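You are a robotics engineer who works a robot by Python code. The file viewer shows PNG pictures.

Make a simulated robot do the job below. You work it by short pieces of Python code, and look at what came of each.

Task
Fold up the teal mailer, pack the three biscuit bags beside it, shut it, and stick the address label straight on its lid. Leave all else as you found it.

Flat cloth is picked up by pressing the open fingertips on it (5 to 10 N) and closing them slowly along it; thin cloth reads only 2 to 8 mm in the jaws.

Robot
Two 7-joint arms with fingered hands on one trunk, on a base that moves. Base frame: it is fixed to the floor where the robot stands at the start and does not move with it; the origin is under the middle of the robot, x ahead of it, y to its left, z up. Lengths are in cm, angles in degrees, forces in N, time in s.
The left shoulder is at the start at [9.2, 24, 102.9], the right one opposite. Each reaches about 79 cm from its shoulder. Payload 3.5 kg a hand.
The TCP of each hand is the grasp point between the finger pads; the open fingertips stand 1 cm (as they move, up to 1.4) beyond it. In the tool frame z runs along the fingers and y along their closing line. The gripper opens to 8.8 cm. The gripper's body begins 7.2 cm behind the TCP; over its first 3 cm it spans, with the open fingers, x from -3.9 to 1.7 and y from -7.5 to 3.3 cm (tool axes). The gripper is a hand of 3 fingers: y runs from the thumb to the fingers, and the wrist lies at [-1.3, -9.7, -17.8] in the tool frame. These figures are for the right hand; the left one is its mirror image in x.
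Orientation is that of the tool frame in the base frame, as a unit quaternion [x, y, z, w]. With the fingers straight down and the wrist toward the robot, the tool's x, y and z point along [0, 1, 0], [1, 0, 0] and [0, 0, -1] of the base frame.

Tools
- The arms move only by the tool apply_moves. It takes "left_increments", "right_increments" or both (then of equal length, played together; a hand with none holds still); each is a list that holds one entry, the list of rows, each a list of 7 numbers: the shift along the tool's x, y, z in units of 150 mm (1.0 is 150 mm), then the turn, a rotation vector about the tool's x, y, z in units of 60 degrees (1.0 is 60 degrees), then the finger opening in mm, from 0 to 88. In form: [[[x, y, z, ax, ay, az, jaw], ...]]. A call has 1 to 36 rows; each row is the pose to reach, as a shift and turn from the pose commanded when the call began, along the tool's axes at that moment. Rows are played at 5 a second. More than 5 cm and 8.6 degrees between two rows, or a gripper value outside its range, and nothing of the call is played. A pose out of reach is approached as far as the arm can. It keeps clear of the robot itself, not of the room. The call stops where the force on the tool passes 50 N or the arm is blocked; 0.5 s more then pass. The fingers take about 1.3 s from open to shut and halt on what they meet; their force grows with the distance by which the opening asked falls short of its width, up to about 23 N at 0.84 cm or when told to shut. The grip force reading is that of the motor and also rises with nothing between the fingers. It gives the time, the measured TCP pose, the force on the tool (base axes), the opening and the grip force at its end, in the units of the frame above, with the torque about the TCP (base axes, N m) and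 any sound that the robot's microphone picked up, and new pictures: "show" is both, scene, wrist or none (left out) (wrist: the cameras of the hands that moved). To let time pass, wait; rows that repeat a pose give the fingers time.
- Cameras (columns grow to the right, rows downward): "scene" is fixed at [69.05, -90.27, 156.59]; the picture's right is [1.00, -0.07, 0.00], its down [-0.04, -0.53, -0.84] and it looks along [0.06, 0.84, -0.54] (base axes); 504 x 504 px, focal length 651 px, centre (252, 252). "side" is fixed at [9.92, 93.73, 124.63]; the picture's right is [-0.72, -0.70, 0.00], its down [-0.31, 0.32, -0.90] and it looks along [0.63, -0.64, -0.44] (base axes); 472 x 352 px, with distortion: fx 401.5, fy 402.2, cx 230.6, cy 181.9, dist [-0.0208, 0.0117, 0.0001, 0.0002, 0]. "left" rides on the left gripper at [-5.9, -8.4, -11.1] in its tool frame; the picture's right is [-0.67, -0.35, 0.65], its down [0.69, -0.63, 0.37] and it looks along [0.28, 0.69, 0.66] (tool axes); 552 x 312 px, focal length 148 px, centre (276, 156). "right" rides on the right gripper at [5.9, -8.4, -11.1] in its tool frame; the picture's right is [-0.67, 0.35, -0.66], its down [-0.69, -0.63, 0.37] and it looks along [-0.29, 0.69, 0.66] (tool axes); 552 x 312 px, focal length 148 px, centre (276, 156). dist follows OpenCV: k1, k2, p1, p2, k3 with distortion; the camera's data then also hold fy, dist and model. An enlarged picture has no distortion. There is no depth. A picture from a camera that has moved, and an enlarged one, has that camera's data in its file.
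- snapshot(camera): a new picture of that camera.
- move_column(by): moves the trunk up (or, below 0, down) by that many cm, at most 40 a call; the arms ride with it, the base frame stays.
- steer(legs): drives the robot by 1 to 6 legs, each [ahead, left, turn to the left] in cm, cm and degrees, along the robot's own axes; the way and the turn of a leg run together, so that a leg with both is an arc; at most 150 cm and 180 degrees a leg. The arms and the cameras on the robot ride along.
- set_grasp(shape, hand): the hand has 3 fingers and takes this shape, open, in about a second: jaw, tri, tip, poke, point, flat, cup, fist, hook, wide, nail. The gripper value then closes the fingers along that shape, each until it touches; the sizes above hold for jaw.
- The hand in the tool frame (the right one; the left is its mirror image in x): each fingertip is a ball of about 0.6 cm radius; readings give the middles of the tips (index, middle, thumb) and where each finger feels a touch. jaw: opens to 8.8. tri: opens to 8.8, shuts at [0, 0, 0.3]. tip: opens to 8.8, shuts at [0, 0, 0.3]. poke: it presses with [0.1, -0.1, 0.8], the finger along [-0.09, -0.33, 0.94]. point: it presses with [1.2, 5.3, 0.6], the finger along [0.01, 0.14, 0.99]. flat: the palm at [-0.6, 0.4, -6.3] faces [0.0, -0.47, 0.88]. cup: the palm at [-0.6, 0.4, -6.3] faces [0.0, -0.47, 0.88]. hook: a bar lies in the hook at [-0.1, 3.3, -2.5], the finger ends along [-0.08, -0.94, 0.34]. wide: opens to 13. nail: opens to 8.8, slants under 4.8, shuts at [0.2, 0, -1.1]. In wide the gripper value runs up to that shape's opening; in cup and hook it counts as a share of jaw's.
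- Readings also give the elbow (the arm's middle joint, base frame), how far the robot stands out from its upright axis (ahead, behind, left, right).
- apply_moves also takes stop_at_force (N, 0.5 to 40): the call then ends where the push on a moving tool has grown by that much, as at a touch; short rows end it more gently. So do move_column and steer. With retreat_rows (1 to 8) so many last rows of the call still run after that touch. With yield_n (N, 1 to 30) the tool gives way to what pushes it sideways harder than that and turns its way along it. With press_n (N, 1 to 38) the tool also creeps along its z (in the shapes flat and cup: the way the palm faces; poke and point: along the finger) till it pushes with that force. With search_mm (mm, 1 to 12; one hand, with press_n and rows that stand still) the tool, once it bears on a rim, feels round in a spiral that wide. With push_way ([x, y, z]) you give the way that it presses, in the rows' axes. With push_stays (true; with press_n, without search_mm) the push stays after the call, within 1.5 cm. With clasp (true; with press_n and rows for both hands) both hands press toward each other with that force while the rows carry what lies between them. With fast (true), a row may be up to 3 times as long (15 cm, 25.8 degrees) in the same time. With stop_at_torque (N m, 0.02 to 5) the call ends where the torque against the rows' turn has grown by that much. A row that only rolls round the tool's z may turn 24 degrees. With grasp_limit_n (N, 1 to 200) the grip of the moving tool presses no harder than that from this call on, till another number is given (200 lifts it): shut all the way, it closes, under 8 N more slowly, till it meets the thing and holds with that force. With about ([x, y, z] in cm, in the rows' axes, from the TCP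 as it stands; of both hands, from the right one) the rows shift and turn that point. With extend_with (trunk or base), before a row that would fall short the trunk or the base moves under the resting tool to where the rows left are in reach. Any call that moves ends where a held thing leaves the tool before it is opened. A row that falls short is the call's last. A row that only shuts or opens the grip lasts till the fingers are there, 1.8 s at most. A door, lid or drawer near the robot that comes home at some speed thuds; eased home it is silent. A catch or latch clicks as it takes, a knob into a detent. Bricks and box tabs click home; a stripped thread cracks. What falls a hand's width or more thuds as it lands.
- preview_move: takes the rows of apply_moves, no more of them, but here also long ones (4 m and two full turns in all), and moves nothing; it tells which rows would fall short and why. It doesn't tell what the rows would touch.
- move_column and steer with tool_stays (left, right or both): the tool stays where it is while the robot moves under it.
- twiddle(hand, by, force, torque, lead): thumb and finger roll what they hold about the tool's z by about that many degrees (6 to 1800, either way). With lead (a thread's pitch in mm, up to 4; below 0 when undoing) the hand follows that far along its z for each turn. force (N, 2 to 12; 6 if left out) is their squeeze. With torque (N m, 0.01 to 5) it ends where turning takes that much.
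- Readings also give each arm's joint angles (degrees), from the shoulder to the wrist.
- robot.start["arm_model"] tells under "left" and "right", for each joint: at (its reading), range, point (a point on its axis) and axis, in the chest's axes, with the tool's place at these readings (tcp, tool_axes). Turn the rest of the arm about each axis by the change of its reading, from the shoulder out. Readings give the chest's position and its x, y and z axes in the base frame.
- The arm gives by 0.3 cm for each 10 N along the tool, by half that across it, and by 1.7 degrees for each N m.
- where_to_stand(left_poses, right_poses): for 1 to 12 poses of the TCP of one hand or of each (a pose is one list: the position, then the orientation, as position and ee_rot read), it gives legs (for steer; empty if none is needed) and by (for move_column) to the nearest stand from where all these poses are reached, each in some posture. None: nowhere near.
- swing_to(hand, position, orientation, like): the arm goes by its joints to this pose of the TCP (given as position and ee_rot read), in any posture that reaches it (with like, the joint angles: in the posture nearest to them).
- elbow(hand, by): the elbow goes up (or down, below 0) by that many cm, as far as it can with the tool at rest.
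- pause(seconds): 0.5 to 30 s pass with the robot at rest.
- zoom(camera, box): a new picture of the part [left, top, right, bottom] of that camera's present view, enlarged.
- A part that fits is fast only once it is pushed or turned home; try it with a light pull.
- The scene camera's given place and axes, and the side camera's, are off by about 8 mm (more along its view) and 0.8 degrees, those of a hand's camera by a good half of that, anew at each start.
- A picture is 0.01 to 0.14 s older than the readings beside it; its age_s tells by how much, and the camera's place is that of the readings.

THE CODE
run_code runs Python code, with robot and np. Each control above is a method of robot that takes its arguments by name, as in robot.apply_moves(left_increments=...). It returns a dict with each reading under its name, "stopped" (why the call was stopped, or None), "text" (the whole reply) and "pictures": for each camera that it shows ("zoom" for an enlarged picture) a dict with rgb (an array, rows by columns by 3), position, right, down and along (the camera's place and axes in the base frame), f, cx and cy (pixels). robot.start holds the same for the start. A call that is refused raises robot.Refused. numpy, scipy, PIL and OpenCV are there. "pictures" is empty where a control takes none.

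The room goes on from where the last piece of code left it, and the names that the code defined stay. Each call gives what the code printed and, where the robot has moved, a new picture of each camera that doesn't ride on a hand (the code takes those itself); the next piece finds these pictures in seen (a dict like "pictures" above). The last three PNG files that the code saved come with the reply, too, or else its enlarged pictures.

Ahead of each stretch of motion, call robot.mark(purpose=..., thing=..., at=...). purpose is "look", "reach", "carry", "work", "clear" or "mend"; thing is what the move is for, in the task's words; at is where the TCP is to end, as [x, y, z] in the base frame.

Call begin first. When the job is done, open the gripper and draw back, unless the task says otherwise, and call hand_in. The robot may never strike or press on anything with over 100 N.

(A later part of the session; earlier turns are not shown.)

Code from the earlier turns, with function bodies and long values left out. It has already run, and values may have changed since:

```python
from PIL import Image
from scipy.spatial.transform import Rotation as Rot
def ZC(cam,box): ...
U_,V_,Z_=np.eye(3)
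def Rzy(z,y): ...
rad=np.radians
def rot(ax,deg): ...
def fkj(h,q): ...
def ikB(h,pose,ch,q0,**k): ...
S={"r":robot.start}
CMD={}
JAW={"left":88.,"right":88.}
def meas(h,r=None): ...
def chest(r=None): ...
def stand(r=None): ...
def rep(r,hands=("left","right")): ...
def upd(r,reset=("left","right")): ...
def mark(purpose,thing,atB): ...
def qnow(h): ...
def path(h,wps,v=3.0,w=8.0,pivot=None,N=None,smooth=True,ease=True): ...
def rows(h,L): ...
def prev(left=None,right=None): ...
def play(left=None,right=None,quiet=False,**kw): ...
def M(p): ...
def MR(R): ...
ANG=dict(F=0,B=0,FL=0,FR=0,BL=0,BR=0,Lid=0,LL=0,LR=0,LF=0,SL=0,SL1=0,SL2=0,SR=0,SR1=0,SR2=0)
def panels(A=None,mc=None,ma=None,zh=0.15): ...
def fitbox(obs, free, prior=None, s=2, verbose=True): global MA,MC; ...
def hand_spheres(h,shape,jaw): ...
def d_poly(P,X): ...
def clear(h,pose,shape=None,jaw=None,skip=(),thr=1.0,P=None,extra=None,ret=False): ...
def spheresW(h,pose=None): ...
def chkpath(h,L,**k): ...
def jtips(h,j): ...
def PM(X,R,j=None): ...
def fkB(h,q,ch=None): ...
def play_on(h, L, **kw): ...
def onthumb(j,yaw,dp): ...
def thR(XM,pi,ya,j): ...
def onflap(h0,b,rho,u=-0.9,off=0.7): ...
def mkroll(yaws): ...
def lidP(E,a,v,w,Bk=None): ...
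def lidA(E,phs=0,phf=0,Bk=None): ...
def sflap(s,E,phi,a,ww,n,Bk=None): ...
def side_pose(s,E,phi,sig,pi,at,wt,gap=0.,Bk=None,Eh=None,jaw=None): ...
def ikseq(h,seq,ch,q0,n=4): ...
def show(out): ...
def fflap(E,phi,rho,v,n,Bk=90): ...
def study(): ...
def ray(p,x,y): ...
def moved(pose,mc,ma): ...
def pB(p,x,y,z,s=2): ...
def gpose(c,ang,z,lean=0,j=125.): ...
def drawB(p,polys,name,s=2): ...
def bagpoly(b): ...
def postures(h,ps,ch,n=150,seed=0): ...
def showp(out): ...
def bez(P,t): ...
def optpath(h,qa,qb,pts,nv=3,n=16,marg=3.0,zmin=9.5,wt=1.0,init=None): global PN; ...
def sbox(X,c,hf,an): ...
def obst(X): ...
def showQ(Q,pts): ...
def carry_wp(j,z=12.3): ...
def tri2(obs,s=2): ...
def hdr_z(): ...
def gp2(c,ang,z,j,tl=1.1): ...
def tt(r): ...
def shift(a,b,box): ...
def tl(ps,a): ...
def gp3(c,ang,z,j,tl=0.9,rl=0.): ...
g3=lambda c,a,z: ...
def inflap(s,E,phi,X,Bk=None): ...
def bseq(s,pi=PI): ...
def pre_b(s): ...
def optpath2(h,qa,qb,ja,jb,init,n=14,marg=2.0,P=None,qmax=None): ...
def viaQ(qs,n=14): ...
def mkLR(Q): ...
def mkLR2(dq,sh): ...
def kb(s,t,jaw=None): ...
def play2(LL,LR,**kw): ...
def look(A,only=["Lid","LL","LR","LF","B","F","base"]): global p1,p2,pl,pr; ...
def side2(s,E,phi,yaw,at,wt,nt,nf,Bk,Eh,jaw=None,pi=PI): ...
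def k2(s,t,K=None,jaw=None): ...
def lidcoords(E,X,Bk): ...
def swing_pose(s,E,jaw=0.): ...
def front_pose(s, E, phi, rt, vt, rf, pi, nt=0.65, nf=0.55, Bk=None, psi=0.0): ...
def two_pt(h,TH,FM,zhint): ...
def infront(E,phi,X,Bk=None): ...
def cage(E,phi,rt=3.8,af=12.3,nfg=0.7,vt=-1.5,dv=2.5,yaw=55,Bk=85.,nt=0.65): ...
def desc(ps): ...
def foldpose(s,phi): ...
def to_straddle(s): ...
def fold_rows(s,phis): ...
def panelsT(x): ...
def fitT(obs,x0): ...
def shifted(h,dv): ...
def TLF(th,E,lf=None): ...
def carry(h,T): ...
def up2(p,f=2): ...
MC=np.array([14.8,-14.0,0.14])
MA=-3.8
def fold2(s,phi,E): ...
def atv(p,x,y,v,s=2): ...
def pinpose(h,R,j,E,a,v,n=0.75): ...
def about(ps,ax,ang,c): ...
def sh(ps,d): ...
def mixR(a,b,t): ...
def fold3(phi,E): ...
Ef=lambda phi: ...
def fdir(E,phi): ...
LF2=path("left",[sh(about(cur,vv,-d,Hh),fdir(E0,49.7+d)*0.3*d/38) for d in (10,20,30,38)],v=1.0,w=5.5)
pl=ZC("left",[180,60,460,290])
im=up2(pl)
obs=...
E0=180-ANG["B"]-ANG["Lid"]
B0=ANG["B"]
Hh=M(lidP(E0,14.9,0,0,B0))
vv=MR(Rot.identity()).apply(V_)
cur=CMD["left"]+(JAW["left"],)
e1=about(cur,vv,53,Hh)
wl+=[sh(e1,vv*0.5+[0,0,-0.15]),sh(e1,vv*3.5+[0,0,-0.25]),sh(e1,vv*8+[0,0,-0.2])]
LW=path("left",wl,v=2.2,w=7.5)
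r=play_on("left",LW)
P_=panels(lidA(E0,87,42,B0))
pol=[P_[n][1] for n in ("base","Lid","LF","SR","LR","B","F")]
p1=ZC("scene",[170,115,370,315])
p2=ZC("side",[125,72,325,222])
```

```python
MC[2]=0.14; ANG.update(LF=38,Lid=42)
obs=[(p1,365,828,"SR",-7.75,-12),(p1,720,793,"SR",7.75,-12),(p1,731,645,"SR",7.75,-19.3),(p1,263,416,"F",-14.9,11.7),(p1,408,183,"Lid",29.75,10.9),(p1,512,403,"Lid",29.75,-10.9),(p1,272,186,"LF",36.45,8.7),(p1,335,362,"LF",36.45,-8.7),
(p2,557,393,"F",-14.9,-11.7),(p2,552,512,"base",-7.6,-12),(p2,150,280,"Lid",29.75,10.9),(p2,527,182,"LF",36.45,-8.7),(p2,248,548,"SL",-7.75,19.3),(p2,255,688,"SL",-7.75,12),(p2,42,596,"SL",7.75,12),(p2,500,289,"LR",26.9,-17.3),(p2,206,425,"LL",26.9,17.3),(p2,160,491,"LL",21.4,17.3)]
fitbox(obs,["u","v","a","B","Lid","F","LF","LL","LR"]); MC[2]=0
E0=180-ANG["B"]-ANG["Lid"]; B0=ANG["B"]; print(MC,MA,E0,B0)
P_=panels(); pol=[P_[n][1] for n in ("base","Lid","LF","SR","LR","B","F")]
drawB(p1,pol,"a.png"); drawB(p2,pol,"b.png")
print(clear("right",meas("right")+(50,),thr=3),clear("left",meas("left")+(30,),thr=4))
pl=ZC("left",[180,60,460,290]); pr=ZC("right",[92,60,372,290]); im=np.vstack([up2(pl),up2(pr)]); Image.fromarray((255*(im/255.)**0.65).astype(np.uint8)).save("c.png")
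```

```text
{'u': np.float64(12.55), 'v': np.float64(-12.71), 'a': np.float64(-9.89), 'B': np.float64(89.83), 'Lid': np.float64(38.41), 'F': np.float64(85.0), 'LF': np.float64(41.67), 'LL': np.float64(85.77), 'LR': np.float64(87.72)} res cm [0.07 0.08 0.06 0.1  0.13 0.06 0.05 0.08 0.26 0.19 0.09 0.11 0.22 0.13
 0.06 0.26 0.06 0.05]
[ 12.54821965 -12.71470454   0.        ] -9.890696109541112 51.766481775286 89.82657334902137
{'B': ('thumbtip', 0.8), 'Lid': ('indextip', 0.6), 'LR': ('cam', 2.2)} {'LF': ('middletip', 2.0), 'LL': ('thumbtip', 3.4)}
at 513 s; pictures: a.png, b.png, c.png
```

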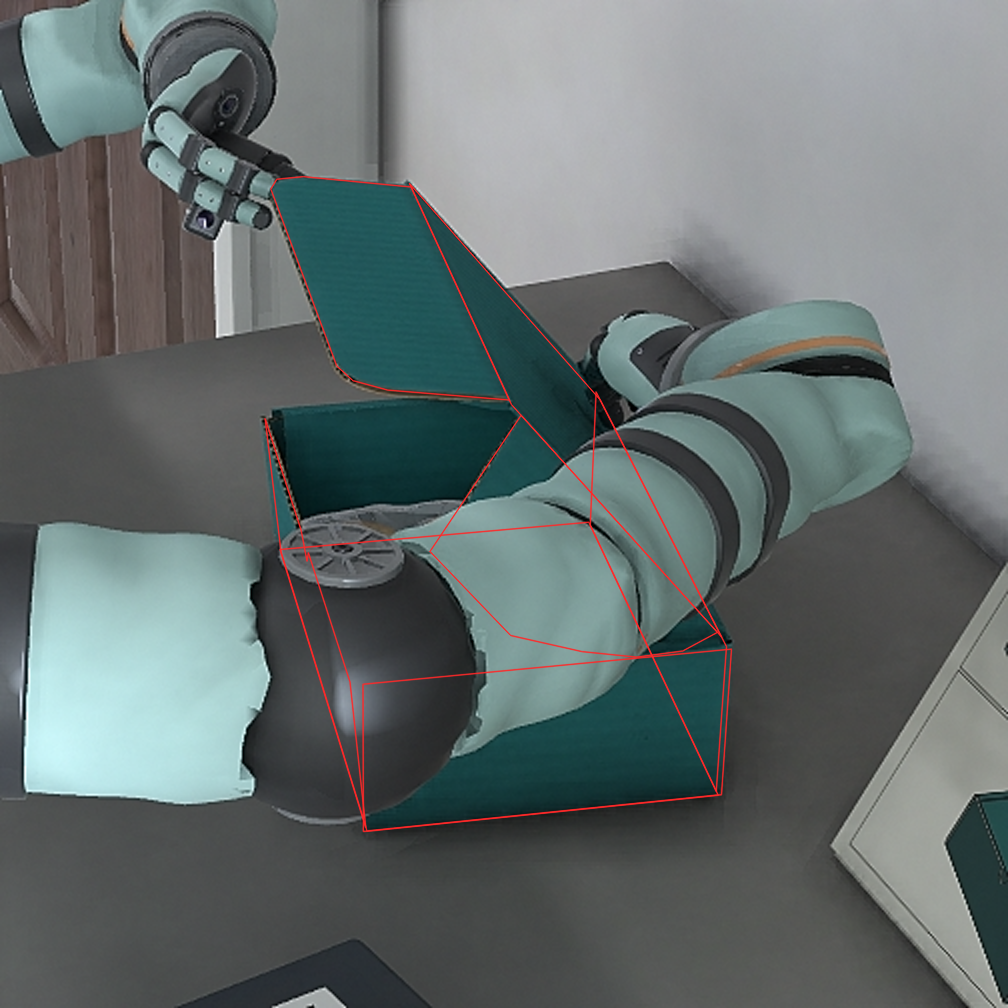

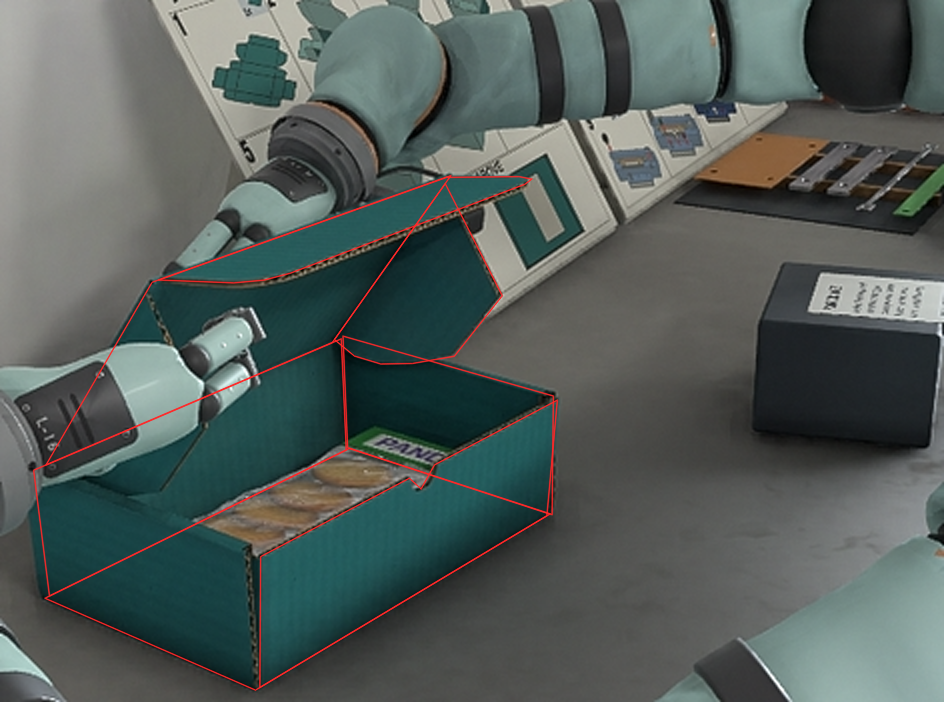

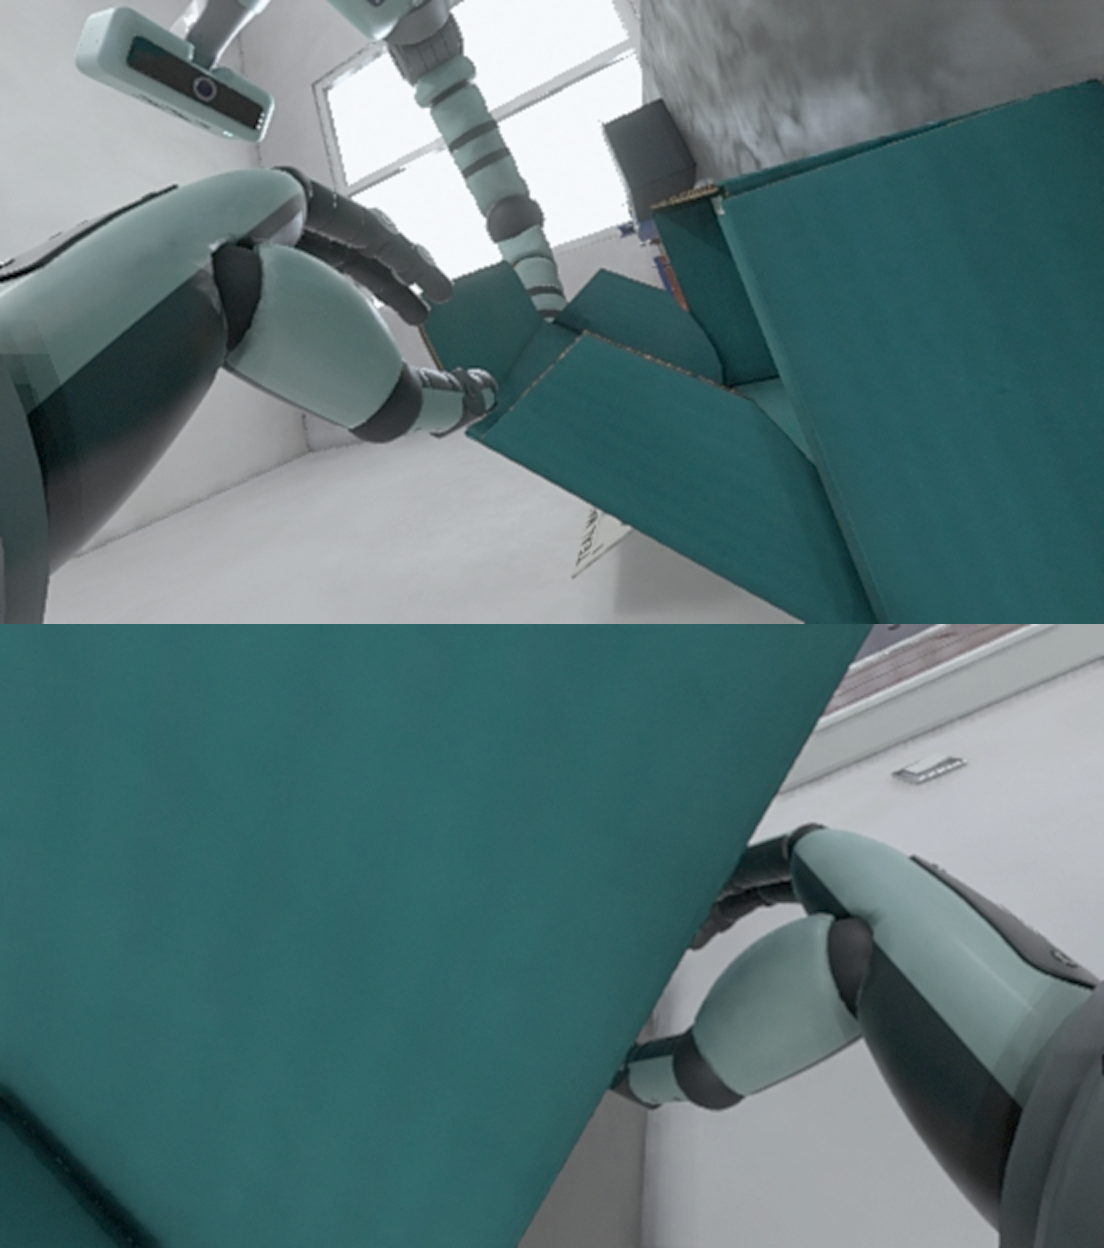

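```python
ch=chest(); print(stand())
def Rfront(beta,yaw=0,roll=0): return rot(Z_,yaw)*rot(U_,roll)*Rzy(np.array([np.sin(rad(beta)),0,-np.cos(rad(beta))]),np.array([np.cos(rad(beta)),0,np.sin(rad(beta))]))
for beta in (0,8,15,22):
    ps=PM([-7.6-5.85/np.tan(rad(ANG["F"])),-3.0,6.1],MR(Rfront(beta)),28); pre=sh(ps,[0,0,2.9])
    print(beta,ps[0].round(1),clear("right",ps,thr=2.5),clear("right",pre,thr=2.5))
    if beta==8:
        for q,el in postures("right",ps,ch,n=40)[:10]: print("   ",np.round(q).astype(int),el.round(0))
# backstop search for the box at its next place
MCn=np.array([3.5,-13.,0]); Pn=[panels(lidA(E,87,ph,85),MCn,0.) for E,ph in ((52,42),(20,103))]
wall0=MCn+[7.6,0,0.15]; wn=np.array([np.sin(rad(85)),0,-np.cos(rad(85))])
rg=np.random.default_rng(2); res=[]; R0=CMD["left"][1]; q0=qnow("left"); HSs={j:hand_spheres("left","jaw",j) for j in (30,45,60)}
Rs0=Rzy(np.array([0.1,-0.45,-0.88]),np.array([-0.1,-0.88,0.42]))
for k in range(6000):
    R=Rot.from_rotvec(rg.normal(size=3)*0.3)*Rs0; j=rg.choice([30,45,60]); T=R.apply(jtips("left",j)); d=T@wn
    i=d[:2].argmin()
    if abs(d[i]-d[2])>0.15 or T[[i,2],2].max()-T[:,2].min()>2.6: continue
    zc=6.3; p=wall0+[0,1.5,0]-T[[i,2]].mean(0); p[2]=zc-T[[i,2],2].max(); p[0]+=(0.75-((p+T[[i,2]]-wall0)@wn).min())/wn[0]
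    A,nm=HSs[j]; C=p+R.apply(A[:,:3]); keep=(np.linalg.norm(C[:,None]-(p+T[[i,2]])[None],axis=2).min(1)>2.0)
    dm=min((d_poly(C[keep],P[n][1])-A[keep,3]).min() for P in Pn for n in ("Lid","B","SL","LL","LF"))
    if dm<0.4: continue
    q,e,J=ikB("left",(p,R),ch,q0)
    if e<0.1: res.append((np.degrees((R*R0.inv()).magnitude()),dm,j,i,p,R,q,J[3]))
print(len(res))
for x in sorted(res,key=lambda x:x[0])[:8]: print(round(x[0]),round(x[1],1),x[2],x[3],x[4].round(1),"z",x[5].apply([0,0,1]).round(2),"y",x[5].apply([0,1,0]).round(2),np.round(x[6]).astype(int),x[7].round(0),(x[4]+x[5].apply(jtips("left",x[2]))).round(1).tolist())
resB=sorted(res,key=lambda x:x[0])
```

```text
[-46.7720762  -12.33096623   0.05881442]
0 [  4.  -14.3   6.1] {'F': ('indextip', 1.2), 'LF': ('flange', 1.6)} {'F': ('thumbtip', 1.6), 'LF': ('palm', 0.6)}
8 [  4.  -14.3   6.1] {'F': ('indextip', 1.2)} {'F': ('thumbtip', 1.4), 'LF': ('palm', 1.4)}
    [ 56   5 -34 116  94 163 157] [-16. -33.   3.]
    [ 132   34 -113  117 -146   87  -75] [ -8. -36.  40.]
    [  88   34  -68  117  162  139 -133] [ -6. -42.  20.]
    [ 113   38  -93  117 -164  110  -96] [ -6. -40.  32.]
    [ 113   38  -93  117 -164  110  -97] [ -6. -40.  32.]
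    [ 108   38  -88  117   87 -116  154] [ -5. -41.  30.]
    [ 137   31 -118  117   85  -80  156] [ -9. -34.  42.]
    [ 113   38  -93  117 -164  110  -96] [ -6. -40.  32.]
    [ 56   5 -34 116  94 163 156] [-16. -33.   3.]
    [ 107   38  -87  117   87 -117  154] [ -5. -41.  29.]
15 [  4.  -14.3   6.1] {'F': ('indextip', 1.2)} {'F': ('thumbtip', 1.2), 'LF': ('palm', 2.1)}
22 [  4.  -14.3   6.1] {'F': ('thumbtip', 1.1)} {'F': ('thumbtip', 1.0), 'LF': ('palm', 2.4)}
18
94 0.5 60 0 [ 12.7 -11.5   6.2] z [-0.14 -0.07 -0.99] y [ 0.06 -1.    0.06] [ 90  38 -61  67 -91  80 113] [-6. 18. 22.] [[12.4, -15.1, 6.3], [13.8, -15.1, 6.0], [12.5, -7.9, 5.8]]
97 0.6 60 0 [ 12.7 -11.5   6.3] z [-0.16 -0.04 -0.99] y [ 0.07 -1.    0.03] [ 91  38 -62  66 -92  81 115] [-6. 18. 22.] [[12.4, -15.1, 6.3], [13.8, -15.1, 6.0], [12.4, -7.9, 6.1]]
97 0.7 60 0 [ 12.7 -11.5   6.4] z [-0.15 -0.03 -0.99] y [ 0.07 -1.    0.02] [ 92  38 -62  66 -92  82 115] [-6. 18. 23.] [[12.4, -15.1, 6.3], [13.8, -15.1, 6.0], [12.4, -7.9, 6.2]]
98 0.5 30 0 [ 12.7 -11.5   6.2] z [-0.22 -0.11 -0.97] y [ 0.09 -0.99  0.09] [ 90  37 -61  62 -87  83 112] [-6. 18. 22.] [[12.4, -13.6, 6.3], [13.7, -13.6, 5.9], [12.5, -9.4, 5.8]]
98 0.7 60 0 [ 12.7 -11.5   6.4] z [-0.17 -0.02 -0.98] y [ 0.07 -1.    0.01] [ 92  37 -63  65 -92  83 114] [-6. 17. 23.] [[12.4, -15.1, 6.3], [13.8, -15.1, 6.0], [12.4, -7.9, 6.2]]
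98 0.5 30 0 [ 12.7 -11.5   6.4] z [-0.14 -0.03 -0.99] y [ 0.14 -0.99  0.01] [ 91  39 -62  70 -94  78 122] [-6. 18. 23.] [[12.5, -13.6, 6.3], [13.9, -13.5, 6.0], [12.4, -9.4, 6.2]]
99 0.5 30 0 [ 12.7 -11.5   6.3] z [-0.2  -0.08 -0.98] y [ 0.12 -0.99  0.06] [ 91  38 -61  65 -89  81 116] [-6. 18. 22.] [[12.4, -13.6, 6.3], [13.7, -13.6, 5.9], [12.4, -9.4, 6.0]]
99 0.5 30 0 [ 12.7 -11.5   5.4] z [-0.43 -0.43 -0.79] y [ 0.17 -0.9   0.4 ] [ 83  31 -54  46 -72  92  95] [-6. 16. 18.] [[12.5, -13.4, 6.3], [13.7, -13.5, 5.6], [12.2, -9.6, 4.4]]
at 513 s; pictures: none, as the robot has not moved
```

```python
MC_old=MC.copy(); MA_old=MA
def tiltT(th,mc,ma):
    Rz=rot(Z_,ma); Q=mc+Rz.apply([7.7,0,0]); Rt=rot(Rz.apply(V_),th); return Q,Rt,Rz
def wallpose(th,mc,ma,beta=14,j=0,k=1.0,vp=-3.0,yaw=0):
    Q,Rt,Rz=tiltT(th,mc,ma); x=np.array([-7.6-5.85/np.tan(rad(85)),vp,6.1])
    return (Q+Rt.apply(Rz.apply(x-[7.7,0,0])),rot(Rz.apply(V_),th*k)*Rz*Rfront(beta,yaw),j)
def cageat(mc,ma,*a,**k):
    global MC,MA
    o=(MC,MA); MC,MA=np.array(mc,float),ma
    try: return cage(*a,**k)
    finally: MC,MA=o
for un in (3.5,6.0):
    mcn=np.array([un,-13.,0])
    seq=[wallpose(0,MC,MA),wallpose(42,mcn,-2,k=0.8),wallpose(0,mcn,-2)]+[cageat(mcn,-2,E,ph,yaw=40,dv=3.5) for E,ph in ((52,42),(40,75),(37,103),(20,103))]
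    for q0 in ([113,38,-93,117,87,-110,154],[137,31,-118,117,85,-80,156],[132,34,-113,117,-146,87,-75]):
        print(un,q0)
        for q,e,el in ikseq("right",seq,ch,q0): print("    ",np.round(q).astype(int),round(e,2),el.round(0))
for ps in seq[3:]: print(ps[0].round(1),ps[1].apply([0,0,1]).round(2),ps[1].apply([0,1,0]).round(2),round(ps[2]))
```

```text
3.5 [113, 38, -93, 117, 87, -110, 154]
     [ 111   36  -93  119   84 -118  161] 0.0 [ -5. -40.  31.]
     [ 116   48  -78  104  121 -103  116] 0.0 [ -7. -45.  35.]
     [ 116   36  -99  138   88 -124  172] 1.61 [ -6. -39.  33.]
     [101  54 -62 101 130 -80  79] 0.0 [ -8. -50.  30.]
     [ 95  59 -62 127  86 -71  91] 0.0 [-10. -53.  28.]
     [ 85  59 -59 135  60 -69  89] 0.0 [-11. -54.  24.]
     [ 66  55 -57 141  31 -64  84] 0.0 [-14. -55.  15.]
3.5 [137, 31, -118, 117, 85, -80, 156]
     [ 125   34 -107  119   83 -102  163] 0.01 [ -6. -37.  37.]
     [123  49 -88 104 121 -94 111] 0.0 [ -8. -44.  38.]
     [ 117   36  -99  138   88 -123  172] 1.62 [ -6. -39.  34.]
     [102  55 -62 101 130 -79  79] 0.0 [ -8. -50.  30.]
     [ 96  59 -62 127  86 -70  92] 0.0 [-10. -53.  28.]
     [ 85  59 -59 135  60 -69  90] 0.0 [-11. -54.  24.]
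     [ 66  56 -57 141  31 -64  84] 0.0 [-14. -55.  16.]
3.5 [132, 34, -113, 117, -146, 87, -75]
     [ 135   29 -118  119 -150   89  -68] 0.0 [ -8. -33.  41.]
     [ 135   48 -103  104 -102   80 -121] 0.0 [-10. -43.  43.]
     [ 139   29 -117  138 -159   98  -60] 0.0 [ -9. -33.  43.]
     [ 119   59  -87  101  -73   61 -148] 0.0 [-10. -49.  37.]
     [ 121   64  -92  127 -125   47 -109] 0.0 [-12. -52.  38.]
     [ 109   65  -86  136 -160   54 -104] 0.0 [-11. -53.  33.]
     [  59   51  -48  142 -164   68 -142] 7.54 [-15. -54.  12.]
6.0 [113, 38, -93, 117, 87, -110, 154]
     [ 111   36  -93  119   84 -118  161] 0.0 [ -5. -40.  31.]
     [ 115   46  -78   98  120 -104  111] 0.0 [ -7. -44.  35.]
     [ 115   39  -98  135   83 -119  168] 0.0 [ -6. -41.  33.]
     [103  53 -64  94 132 -80  74] 0.0 [ -8. -49.  30.]
     [ 96  59 -63 122  87 -67  86] 0.0 [-10. -52.  28.]
     [ 85  59 -59 130  61 -65  84] 0.0 [-11. -54.  24.]
     [ 67  56 -56 136  32 -59  80] 0.0 [-14. -55.  16.]
6.0 [137, 31, -118, 117, 85, -80, 156]
     [ 125   34 -107  119   83 -102  163] 0.01 [ -6. -37.  37.]
     [122  47 -87  98 121 -95 107] 0.0 [ -8. -44.  38.]
     [ 120   38 -103  135   82 -113  169] 0.0 [ -6. -39.  35.]
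     [106  54 -69  94 134 -76  72] 0.0 [ -8. -49.  32.]
     [100  60 -67 122  86 -64  86] 0.0 [-10. -52.  30.]
     [ 88  60 -63 130  60 -62  86] 0.0 [-11. -54.  25.]
     [ 69  57 -58 136  31 -58  83] 0.0 [-13. -55.  17.]
6.0 [132, 34, -113, 117, -146, 87, -75]
     [ 135   29 -118  119 -150   89  -68] 0.0 [ -8. -33.  41.]
     [ 134   46 -103   98 -101   80 -126] 0.0 [-10. -42.  42.]
     [ 137   31 -118  134 -159   94  -63] 0.0 [ -9. -34.  42.]
     [ 118   56  -87   94  -72   64 -153] 0.0 [ -9. -48.  37.]
     [ 120   63  -92  122 -121   45 -115] 0.0 [-11. -51.  38.]
     [ 108   64  -86  131 -157   50 -106] 0.0 [-11. -53.  33.]
     [  58   49  -45  136 -164   63 -145] 5.32 [-15. -54.  11.]
[  4.5 -12.7  19.1] [-0.55  0.36 -0.75] [ 0.8   0.46 -0.37] 61
[  2.3 -12.6  15.8] [-0.08  0.33 -0.94] [0.86 0.5  0.1 ] 56
[  2.5 -12.6  14.5] [ 0.19  0.36 -0.91] [0.74 0.56 0.37] 49
[  0.9 -12.6  10.7] [ 0.37  0.44 -0.82] [0.6  0.56 0.57] 49
at 513 s; pictures: none, as the robot has not moved
```

```python
def wallpose(th,mc,ma,beta=14,j=0,k=1.0,vp=-3.0,yaw=0,roll=0):
    Q,Rt,Rz=tiltT(th,mc,ma); x=np.array([-7.6-5.85/np.tan(rad(85)),vp,6.1])
    return (Q+Rt.apply(Rz.apply(x-[7.7,0,0])),rot(Rz.apply(V_),th*k)*Rz*Rfront(beta,yaw,roll),j)
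mcn=np.array([6.0,-13.,0])
for beta,roll in ((14,0),(14,20),(20,20),(14,35),(22,30)):
    kw=dict(beta=beta,roll=roll,vp=-2.0)
    seq=[wallpose(0,MC,MA,**kw),wallpose(22,(MC+mcn)/2,-6,k=0.85,**kw),wallpose(44,mcn,-2,k=0.85,**kw),wallpose(0,mcn,-2,**kw)]
    print(beta,roll,clear("right",seq[0][:2]+(28,),thr=2.5),clear("right",sh(seq[0][:2]+(28,),[0,0,2.9]),thr=2.5))
    show(ikseq("right",seq,ch,[113,38,-93,117,87,-110,154]))
```

```text
14 0 {'F': ('indextip', 1.2)} {'F': ('thumbtip', 1.3), 'LF': ('palm', 2.0)}
    0 [ 112   34  -93  117   85 -117  161] e 0.0 elb [ -5. -39.  31.]
    1 [ 114   44  -82  111  102 -105  133] e 0.0 elb [ -6. -43.  34.]
    2 [ 115   44  -78   91  124 -105  108] e 0.0 elb [ -7. -43.  35.]
    3 [ 117   37  -99  133   84 -118  169] e 0.0 elb [ -6. -39.  33.]
14 20 {'F': ('indextip', 1.2)} {'F': ('thumbtip', 1.3), 'LF': ('palm', 2.4)}
    0 [  92   42  -79  126   64 -114  161] e 0.02 elb [ -7. -45.  23.]
    1 [  97   50  -66  120   89 -102  141] e 0.0 elb [ -7. -48.  27.]
    2 [104  50 -65 100 116 -98 119] e 0.0 elb [ -7. -47.  30.]
    3 [  90   46  -81  140   62 -117  163] e 0.0 elb [ -7. -48.  22.]
20 20 {'F': ('thumbtip', 1.2)} {'F': ('thumbtip', 1.1)}
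    0 [  64   28  -54  126   47 -131  141] e 0.03 elb [-12. -43.   8.]
    1 [  68   23  -33  121   87 -150  143] e 0.0 elb [-10. -41.  10.]
    2 [  88   39  -42  104  110 -126  133] e 0.0 elb [ -7. -45.  22.]
    3 [  69   38  -66  140   54 -133  153] e 0.0 elb [-11. -47.  12.]
14 35 {'F': ('indextip', 1.2)} {'F': ('thumbtip', 1.3)}
    0 [  64   38  -56  129   42 -108  145] e 0.03 elb [-12. -48.  10.]
    1 [  71   40  -40  124   79 -113  141] e 0.0 elb [-10. -48.  14.]
    2 [  85   46  -43  106  107 -106  132] e 0.0 elb [ -8. -49.  22.]
    3 [  58   44  -57  142   41 -107  142] e 0.0 elb [-15. -51.   9.]
22 30 {'F': ('thumbtip', 1.1)} {'F': ('thumbtip', 1.1)}
    0 [  56   27  -51  128   32 -119  136] e 0.03 elb [-15. -44.   5.]
    1 [  56    9  -22  125   67 -148  130] e 0.0 elb [-15. -36.   3.]
    2 [  77   31  -28  109  106 -139  143] e 0.0 elb [ -8. -43.  15.]
    3 [  49   32  -53  142   31 -119  133] e 0.0 elb [-18. -47.   3.]
at 513 s; pictures: none, as the robot has not moved
```

```python
upd(S["r"]); KW=dict(beta=15,roll=16,vp=-2.0)
WP=wallpose(0,MC,MA,j=28,**KW); uu=MR(Rot.identity()).apply(U_)
pre1=sh(WP,-0.3*uu+[0,0,2.7]); pre2=sh(WP,-4.0*uu+[0,-1,3.6])
qb,e,J=ikB("right",pre2[:2],ch,[100,40,-83,122,68,-113,160]); print(qb.round(),e,J[3])
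up1=(CMD["right"][0]+[2.0,-1.5,4.0],CMD["right"][1],45.)
qa,e,J=ikB("right",up1[:2],ch,qnow("right")); print(qa.round(),e)
best=None
for init in ([qa+(qb-qa)*t+np.array([8,12,0,0,0,0,0])*np.sin(np.pi*t) for t in (.25,.5,.75)],[qa+(qb-qa)*t+np.array([15,25,0,15,0,0,0])*np.sin(np.pi*t) for t in (.25,.5,.75)]):
    Q=optpath2("right",qa,qb,45,28,init,n=16,marg=3.0,P=panels())
    Ps=[fkB("right",q,ch) for q in Q]; Ln=sum(np.linalg.norm(b[0]-a[0]) for a,b in zip(Ps[:-1],Ps[1:])); print("len",Ln)
    if best is None or Ln<best[0]: best=(Ln,Q,Ps)
Q,Ps=best[1:]
for q,ps in zip(Q,Ps):
    J=ikB("right",ps,ch,q)[2]; print(np.round(q).astype(int),ps[0].round(0),"z",ps[1].apply([0,0,1]).round(1),"elb",J[3].round(0),"wr",J[5].round(0),clear("right",ps+(35,),thr=3,extra=spheresW("left")))
```

```text
[  95.   40.  -74.  133.   82. -135.  172.] 0.40146983885881815 [ -5.9266304  -43.84947872  23.81131074]
[ 98.  44. -72.  54. -46.  63.  70.] 0.0128597354601494
len 48.83160794292965
len 42.4138128149381
[ 98  44 -72  54 -46  63  70] [ 22. -16.  14.] z [ 0.3  0.5 -0.8] elb [ -6. -45.  26.] wr [ 20. -33.  25.] {}
[ 99  51 -79  68 -25  46  75] [ 20. -16.  17.] z [ 0.3  0.6 -0.8] elb [ -8. -49.  28.] wr [ 17. -34.  25.] {}
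[ 99  57 -81  81  -8  29  82] [ 19. -15.  19.] z [ 0.3  0.6 -0.7] elb [ -9. -51.  29.] wr [ 13. -34.  25.] {'Lid': ('cam', 2.1), 'LF': ('cam', 2.4), 'LR': ('cam', 2.4)}
[ 99  61 -80  92   5  12  91] [ 17. -14.  21.] z [ 0.3  0.7 -0.7] elb [-10. -53.  29.] wr [ 10. -33.  26.] {'LF': ('cam', 2.2)}
[ 99  64 -77 102  16  -6 100] [ 16. -14.  23.] z [ 0.3  0.7 -0.7] elb [-11. -54.  30.] wr [  6. -31.  27.] {}
[ 99  64 -73 110  25 -24 109] [ 14. -12.  24.] z [ 0.3  0.7 -0.6] elb [-11. -54.  30.] wr [  2. -29.  29.] {}
[100  63 -70 117  33 -42 116] [ 12. -11.  26.] z [ 0.3  0.7 -0.6] elb [-10. -53.  30.] wr [ -1. -26.  31.] {}
[101  60 -67 123  40 -60 122] [  9. -10.  26.] z [ 0.4  0.6 -0.7] elb [-10. -52.  30.] wr [ -5. -24.  32.] {}
[103  56 -66 127  47 -77 126] [  7. -10.  26.] z [ 0.5  0.5 -0.7] elb [ -9. -50.  31.] wr [ -8. -22.  32.] {}
[105  51 -67 131  54 -93 128] [ 5. -9. 25.] z [ 0.5  0.4 -0.8] elb [ -8. -48.  31.] wr [-11. -19.  32.] {'LF': ('thumbtip', 2.8)}
[ 108   46  -68  133   61 -108  130] [ 3. -9. 24.] z [ 0.6  0.3 -0.8] elb [ -7. -45.  32.] wr [-14. -17.  32.] {}
[ 110   41  -71  134   67 -121  131] [ 1. -9. 23.] z [ 0.6  0.1 -0.8] elb [ -6. -42.  32.] wr [-16. -16.  31.] {}
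[ 111   37  -75  135   73 -132  132] [ 0. -9. 21.] z [ 0.6 -0.  -0.8] elb [ -5. -40.  32.] wr [-18. -14.  29.] {'LF': ('middletip', 2.5)}
[ 111   34  -78  135   79 -140  135] [ -1. -10.  19.] z [ 0.6 -0.1 -0.8] elb [ -5. -39.  31.] wr [-19. -13.  28.] {'LF': ('middletip', 2.5)}
[ 109   33  -80  134   82 -143  142] [ -1. -11.  16.] z [ 0.6 -0.1 -0.8] elb [ -5. -38.  30.] wr [-18. -13.  26.] {'LF': ('middle', 2.7)}
[ 104   35  -79  134   84 -142  153] [ -1. -12.  13.] z [ 0.5 -0.1 -0.9] elb [ -5. -40.  27.] wr [-17. -14.  25.] {'LF': ('middle', 2.8)}
[  95   40  -74  133   82 -135  172] [  0. -14.  10.] z [ 0.3  0.2 -0.9] elb [ -6. -44.  24.] wr [-14. -16.  23.] {'F': ('middletip', 1.9)}
at 513 s; pictures: none, as the robot has not moved
```

```python
KW=dict(beta=18,roll=22,vp=-2.0)
WP=wallpose(0,MC,MA,j=28,**KW); vv=MR(Rot.identity()).apply(V_)
pre1=sh(WP,-0.3*uu+[0,0,2.7]); pre2=(WP[0]-3.0*uu+[0,0,5.0],rot(vv,-9)*WP[1],28.)
qb,e,J=ikB("right",pre2[:2],ch,[95,40,-76,126,64,-120,150]); print(qb.round(),e,J[3])
init=[qa+(qb-qa)*t+np.array([15,25,0,15,0,0,0])*np.sin(np.pi*t) for t in (.25,.5,.75)]
Q=optpath2("right",qa,qb,45,28,init,n=16,marg=3.0,P=panels()); Ps=[fkB("right",q,ch) for q in Q]
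wps=[up1]+[ps+(45-17*i/16,) for i,ps in enumerate(Ps) if i>0]+[pre1]
LRs=path("right",wps,v=3.2,w=7.5); print(len(LRs))
q=qnow("right")
# the left hand goes half-way to its backstop pose
BS0=Rzy(np.array([-0.15,-0.05,-0.99]),np.array([0.08,-0.99,0.04]))
LWt=(np.array([14.5,7.5,17.0]),mixR(CMD["left"][1],BS0,0.6),45.)
LLs=path("left",[sh(CMD["left"]+(JAW["left"],),[0.5,3.5,0]),LWt],N=14)
for i,ps in enumerate(LRs):
    c=clear("right",ps,thr=2,extra=spheresW("left",LLs[min(i,13)]))
    if c: print(i,c)
chkpath("left",LLs,thr=2.5)
prev(left=LLs+[LLs[-1]]*(len(LRs)-14),right=LRs)
q=qnow("left")
for ps in LLs: q,e,J=ikB("left",ps[:2],ch,q)
print(q.round(),e,J[3])
show(ikseq("right",[pre2,pre1,WP],ch,qb))
```

```text
[  83.   34.  -69.  134.   66. -147.  172.] 0.02367247412974374 [ -7.16204442 -43.2520903   17.01526671]
23
0 {'Lid': ('indextip', 2.0)}
21 {'F': ('middletip', 1.8)}
22 {'F': ('thumbtip', 1.4)}
every row is in reach
left fingertips at the last pose, as now bent (base frame): [[76.5, 54.1, 95.3], [77.8, 54.5, 95.8], [77.0, 58.4, 93.8]]
right fingertips at the last pose, as now bent (base frame): [[75.7, 33.7, 87.6], [75.9, 32.3, 87.0], [69.7, 33.2, 85.7]]
[ 74.  62. -34.  73. -77.  93.  66.] 0.026116605625588568 [-13.07082345  31.09944504  21.76593317]
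    0 [  59   20  -50  133   41 -142  136] e 0.03 elb [-14. -40.   5.]
    1 [  52   13  -38  127   38 -133  120] e 0.0 elb [-16. -38.   2.]
    2 [  47   12  -38  125   29 -123  112] e 0.0 elb [-19. -38.   0.]
at 513 s; pictures: scene, side
```

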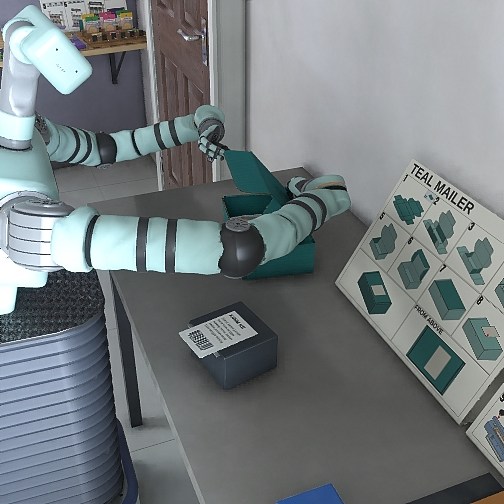

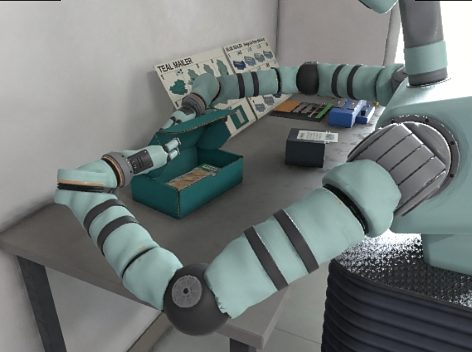

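```python
def selfmotion(h,ps,q0,ch,n=10,step=5):
    out=[]
    for sgn in (-1,1):
        q=ikB(h,ps[:2],ch,q0)[0]; L=[]
        for k in range(n):
            x,Rc,P,A=fkj(h,q); Jm=np.r_[np.cross(A,x-P).T,20*A.T]; nv=np.linalg.svd(Jm)[2][-1]
            z0=ikB(h,ps[:2],ch,q,it=0 or 1)[2][3][2]; z1=(ch[1].apply(fkj(h,q+nv)[2])+ch[0])[3][2]
            nv*=sgn*np.sign(z1-z0); q,e,J=ikB(h,ps[:2],ch,q+nv*step*3); L.append((q,e,J[3]))
        out+= L[::-1] if sgn<0 else L
    return out
for kw in (dict(beta=15,roll=16,yaw=8),dict(beta=12,roll=28,yaw=8),dict(beta=14,roll=5,yaw=10)):
    W_=wallpose(0,MC,MA,j=28,vp=-2,**kw); print(kw)
    for ps in (sh(W_,-3*uu+[0,0,4]),W_,wallpose(0,np.array([6.5,-13,0]),-2,vp=-2,**dict(kw,yaw=0))):
        print("   ",[(int(el[2]),int(q[6]),int(q[3])) for q,e,el in selfmotion("right",ps,[115,38,-93,125,80,-105,145],ch,n=5) if e<0.1])
```

```text
{'beta': 15, 'roll': 16, 'yaw': 8}
    [(10, 140, 131), (15, 146, 131), (19, 151, 132), (24, 155, 132), (28, 159, 132), (36, 166, 132), (40, 170, 132), (41, 172, 132), (41, 172, 132), (41, 172, 132)]
    [(8, 125, 125), (12, 133, 125), (16, 140, 126), (20, 146, 126), (24, 151, 126), (32, 161, 126), (36, 167, 126), (39, 172, 125), (39, 172, 125), (39, 172, 125)]
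    [(8, 142, 137), (12, 150, 137), (17, 156, 138), (21, 162, 138), (25, 167, 138), (30, 172, 138), (30, 172, 138), (30, 172, 138), (30, 172, 138), (30, 172, 138)]
{'beta': 12, 'roll': 28, 'yaw': 8}
    [(8, 133, 133), (12, 140, 134), (17, 146, 134), (21, 151, 134), (25, 156, 134), (33, 166, 135), (37, 171, 134), (37, 172, 134), (37, 172, 134), (37, 172, 134)]
    [(6, 121, 127), (10, 129, 127), (14, 136, 127), (18, 143, 128), (22, 149, 128), (30, 161, 128), (33, 168, 128), (35, 172, 128), (35, 172, 128), (35, 172, 128)]
    [(7, 134, 139), (11, 142, 140), (15, 149, 140), (19, 156, 140), (23, 162, 140), (29, 172, 140), (29, 172, 140), (29, 172, 140), (29, 172, 140), (29, 172, 140)]
{'beta': 14, 'roll': 5, 'yaw': 10}
    [(13, 144, 127), (17, 147, 128), (21, 149, 128), (26, 151, 128), (30, 153, 128), (38, 157, 128), (41, 159, 128), (44, 162, 128), (47, 165, 127), (49, 169, 127)]
    [(9, 125, 122), (13, 131, 122), (18, 137, 122), (22, 142, 122), (26, 146, 123), (34, 153, 122), (38, 157, 122), (41, 161, 122), (43, 165, 122), (46, 171, 121)]
    [(10, 154, 133), (15, 158, 134), (19, 161, 134), (24, 163, 134), (28, 166, 134), (36, 171, 134), (37, 172, 134)]
at 513 s; pictures: none, as the robot has not moved
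```

```python
KW=dict(beta=14,roll=18,vp=-2.0)
WP=wallpose(0,MC,MA,j=28,yaw=7,**KW)
pre1=sh(WP,-0.3*uu+[0,0,2.7]); pre2=(WP[0]-3.0*uu+[0,0,5.0],rot(vv,-5)*WP[1],28.)
cands=selfmotion("right",pre2,[115,38,-93,125,80,-105,145],ch,n=6,step=3); qb=min(cands,key=lambda x:abs(x[2][2]-28))[0]; print(qb.round())
init=[qa+(qb-qa)*t+np.array([12,25,0,15,0,0,0])*np.sin(np.pi*t) for t in (.25,.5,.75)]
Q=optpath2("right",qa,qb,45,28,init,n=16,marg=3.0,P=panels()); Ps=[fkB("right",q,ch) for q in Q]
wps=[up1]+[ps+(45-17*i/16,) for i,ps in enumerate(Ps) if i>0]+[pre1]
LRs=path("right",wps,v=3.0,w=7.0); print(len(LRs))
q=qnow("right"); ok=True
for i,ps in enumerate(LRs):
    c=clear("right",ps,thr=2,extra=spheresW("left",LLs[min(i,13)])); q,e,J=ikB("right",ps[:2],ch,q)
    if c or i%3==0: print(i,np.round(q).astype(int),round(e,2),J[3].round(0),c)
    ok&= e<0.3 and J[3][2]>18 and all(v[1]>0.8 for v in c.values())
txt=robot.preview_move(left_increments=[rows("left",LLs+[LLs[-1]]*(len(LRs)-14))],right_increments=[rows("right",LRs)])["text"]; print(txt)
if ok and "every row is in reach" in txt:
    mark("reach","mailer front wall",WP[0])
    r=play2(LLs+[LLs[-1]]*(len(LRs)-14),LRs)
    P_=panels(); pol=[P_[n][1] for n in ("base","Lid","LF","SR","LR","B","F")]
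    p1=ZC("scene",[150,115,350,315]); p2=ZC("side",[115,72,315,242]); drawB(p1,pol,"a.png"); drawB(p2,pol,"b.png")
    pr=ZC("right",[92,60,372,290]); drawB(pr,pol,"c.png")
```

```text
[ 102.   44.  -81.  134.   69. -117.  163.]
25
0 [ 94  44 -72  59 -46  58  71] 0.0 [ -6. -46.  24.] {'Lid': ('indextip', 1.9)}
3 [ 96  51 -68  72 -45  51  75] 0.0 [ -8. -49.  27.] {}
6 [101  63 -73 100 -43  19 105] 0.02 [-11. -53.  31.] {}
9 [ 147   61 -121  123  -17  -24  134] 0.0 [-15. -49.  47.] {}
12 [ 167   40 -134  133   20  -40  138] 0.01 [-20. -37.  54.] {}
15 [ 167   29 -134  134   41  -49  149] 0.0 [-20. -31.  54.] {}
18 [ 162   26 -133  133   51  -58  164] 0.0 [-18. -30.  52.] {}
21 [ 142   38 -118  134   63  -83  172] 0.03 [-11. -37.  45.] {}
23 [ 124   45 -105  131   64  -91  168] 0.0 [ -8. -43.  38.] {'F': ('middletip', 1.7)}
24 [ 123   45 -105  128   63  -87  164] 0.0 [ -7. -43.  37.] {'F': ('thumbtip', 1.5)}
every row is in reach
left fingertips at the last pose, as now bent (base frame): [[76.5, 54.1, 95.3], [77.8, 54.5, 95.8], [77.0, 58.4, 93.8]]
right fingertips at the last pose, as now bent (base frame): [[75.7, 34.2, 87.4], [76.0, 32.8, 86.9], [69.7, 32.7, 85.8]]
t 518.5 stopped: None
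  left p [14.64  7.6  16.88] F [0.5 0.5 0.8] open 4.42 gf 0.1 q [74, 62, -33, 73, -78, 94, 65] elb [-14.  31.  22.]
     tips [[13.54, 5.03, 17.53], [14.9, 4.86, 18.03], [15.6, 10.13, 15.53]]
  right p [  3.91 -13.4    8.79] F [ 0.7  0.4 -0.3] open 2.89 gf 0.0 q [122, 46, -104, 129, 63, -89, 164] elb [ -8. -44.  37.]
     tips [[5.9, -13.11, 9.13], [5.9, -14.4, 8.76], [1.96, -13.06, 7.98]]
  > left joints allow a turn about the tool's z of: [280.0, -60.0]
  > right joints allow a turn about the tool's z of: [10.0, -360.0]
at 518 s; pictures: scene, side, a.png, b.png, c.png
```

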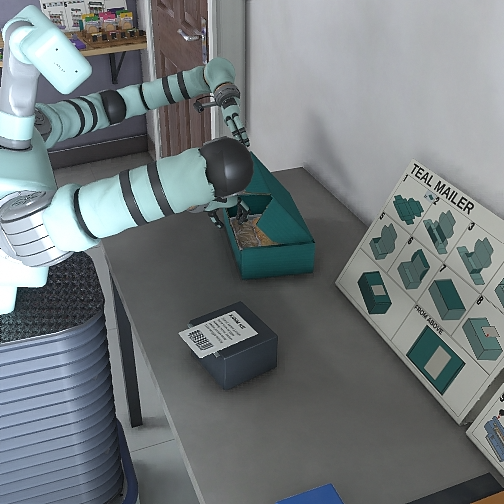

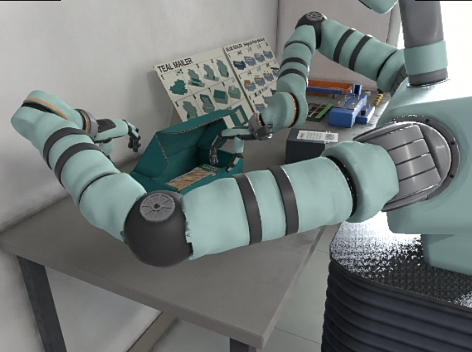

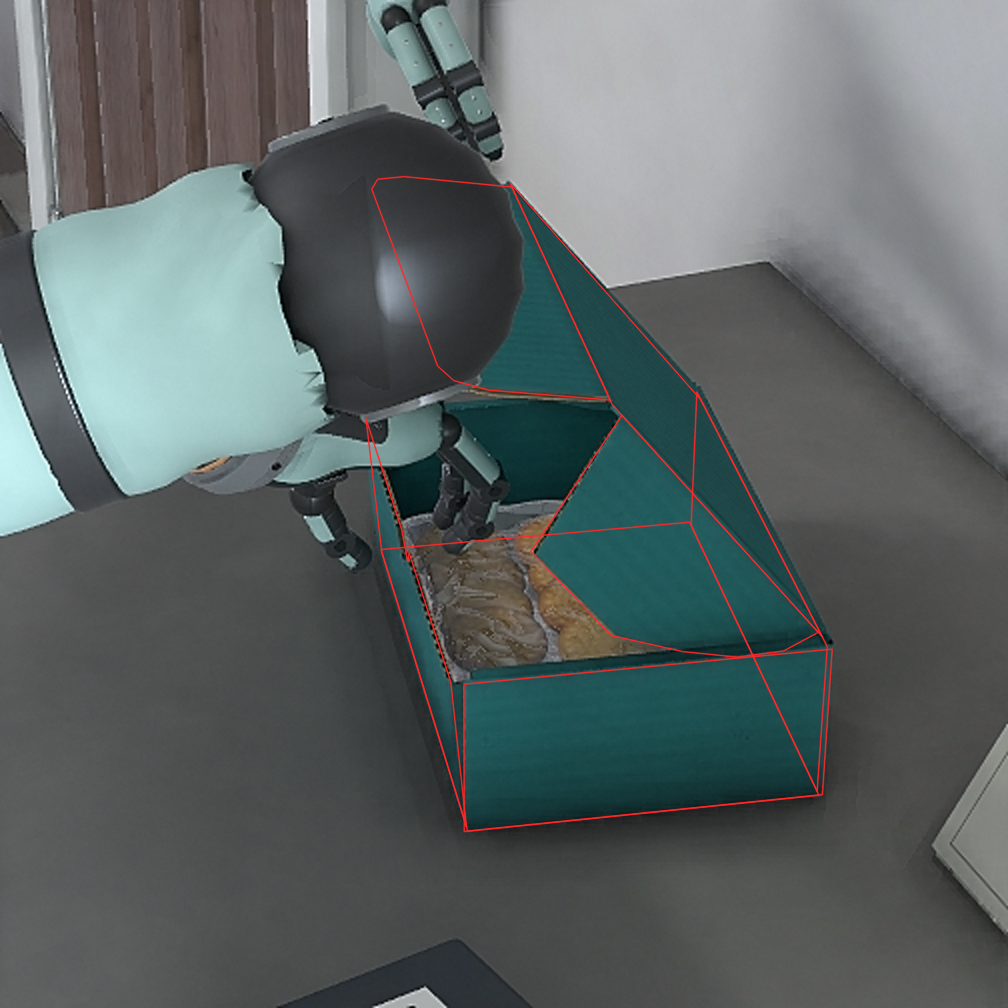

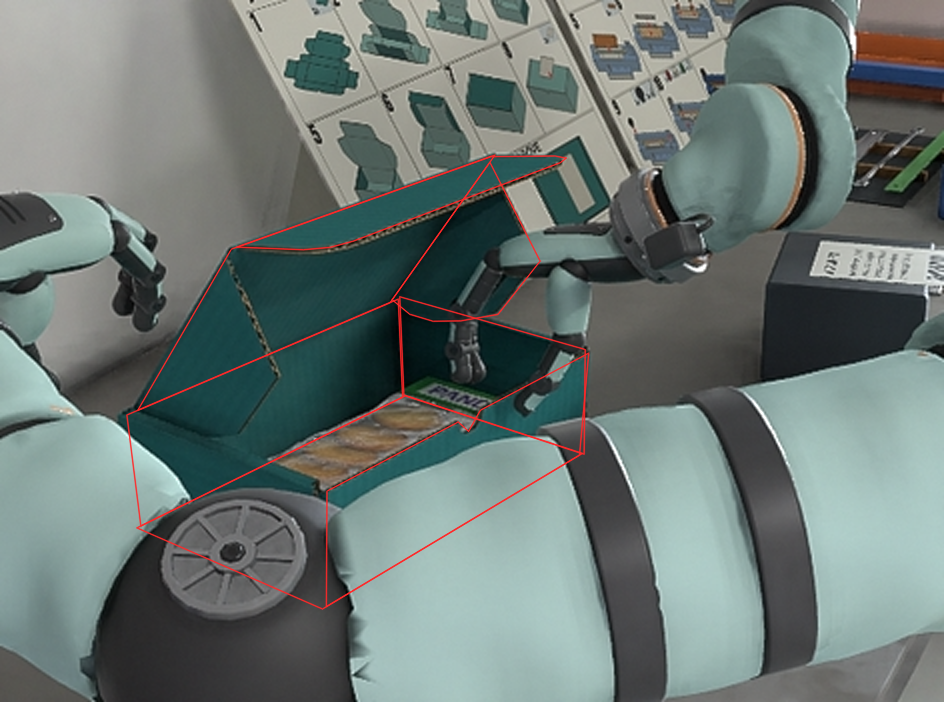

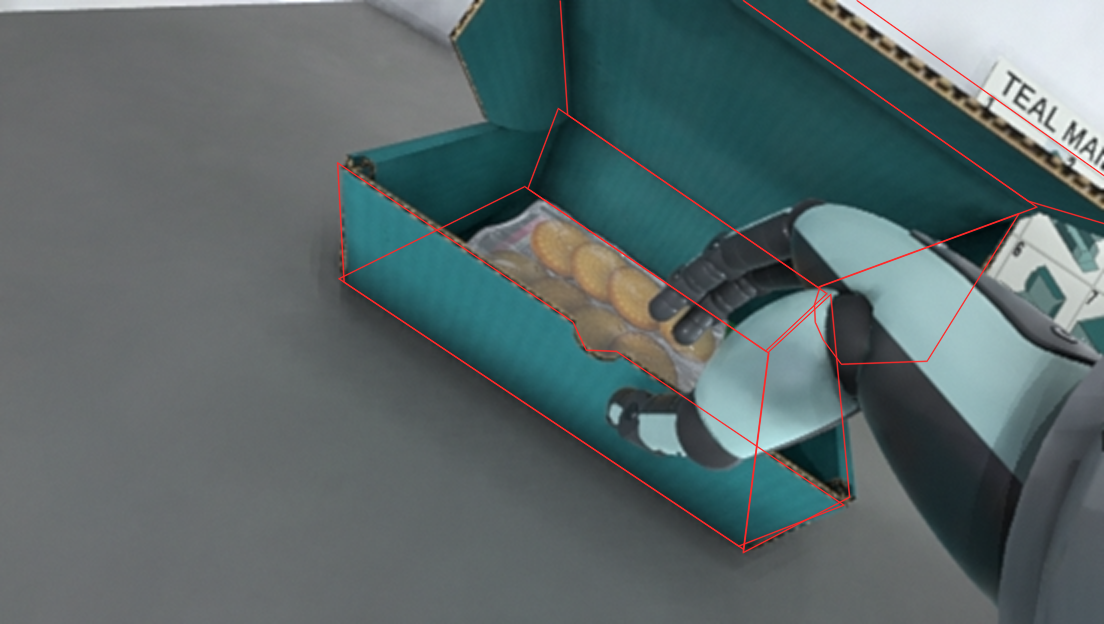

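```python
KW=dict(beta=14,roll=18,vp=-2.6)
WP=sh(wallpose(0,MC,MA,j=24,yaw=7,**KW),[0,0,-0.15])
L1=path("right",[WP],v=1.2)+[WP[:2]+(0.,)]
mcn=np.array([6.5,-14.,0]); man=5.
def tp(s_,th): return sh(wallpose(th,MC+(mcn-MC)*s_,MA+7+(man-MA-7)*s_,j=0,k=0.88,**KW),[0,0,-0.15])
mark("reach","mailer front wall",WP[0])
r=play(right=L1,grasp_limit_n=16)
if not r["stopped"] and r["right_opening"]<0.7:
    d0=WP[0]-tp(0,0)[0]
    L2=path("right",[sh(tp(s_,th),d0*(1-s_)) for s_,th in ((0.2,9),(0.5,20),(0.8,31),(1,40))],v=1.3,w=5); print(len(L2)); prev(right=L2)
    mark("mend","biscuit bags in the mailer",L2[-1][0])
    r=play_on("right",L2); rep(r,("right",))
p1=ZC("scene",[150,115,350,315]); p2=ZC("side",[115,62,315,232]); Image.fromarray(up2(p1)).save("a.png"); Image.fromarray(up2(p2)).save("b.png")
pr=ZC("right",[112,70,352,260]); Image.fromarray(up2(pr)).save("c.png")
```

```text
t 522.0 stopped: None
  right p [  4.02 -14.19   5.84] F [-0.5 -0.  -0.1] open 0.16 gf 15.9 q [113, 46, -101, 129, 58, -93, 163] elb [ -7. -45.  33.]
     tips [[4.75, -13.83, 5.88], [4.65, -15.04, 5.47], [3.74, -14.1, 5.7]]
  > right_touch: [[0.45, 0.38, 0.21], [-0.9, 0.28, 0.33], [0.07, 0.08, 0.24]]
  > right joints allow a turn about the tool's z of: [10.0, -350.0]
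9
every row is in reach
right fingertips at the last pose, as now bent (base frame): [[76.3, 31.1, 92.2], [76.5, 29.9, 91.9], [75.6, 30.5, 92.7]]
t 524.2 stopped: None
  right p [  5.95 -16.76  14.65] F [ 0.7 -0.6 -0.1] open 0.12 gf 15.8 q [122, 57, -92, 104, 119, -74, 101] elb [-10. -48.  38.]
     tips [[6.66, -16.24, 14.21], [6.23, -17.57, 13.9], [5.62, -16.72, 14.7]]
  > right_touch: [[0.52, 0.44, 0.28], [-0.92, 0.25, 0.33], [-0.01, 0.08, 0.21]]
  > right joints allow a turn about the tool's z of: [70.0, -120.0]
at 524 s; pictures: scene, side, a.png, b.png, c.png
```

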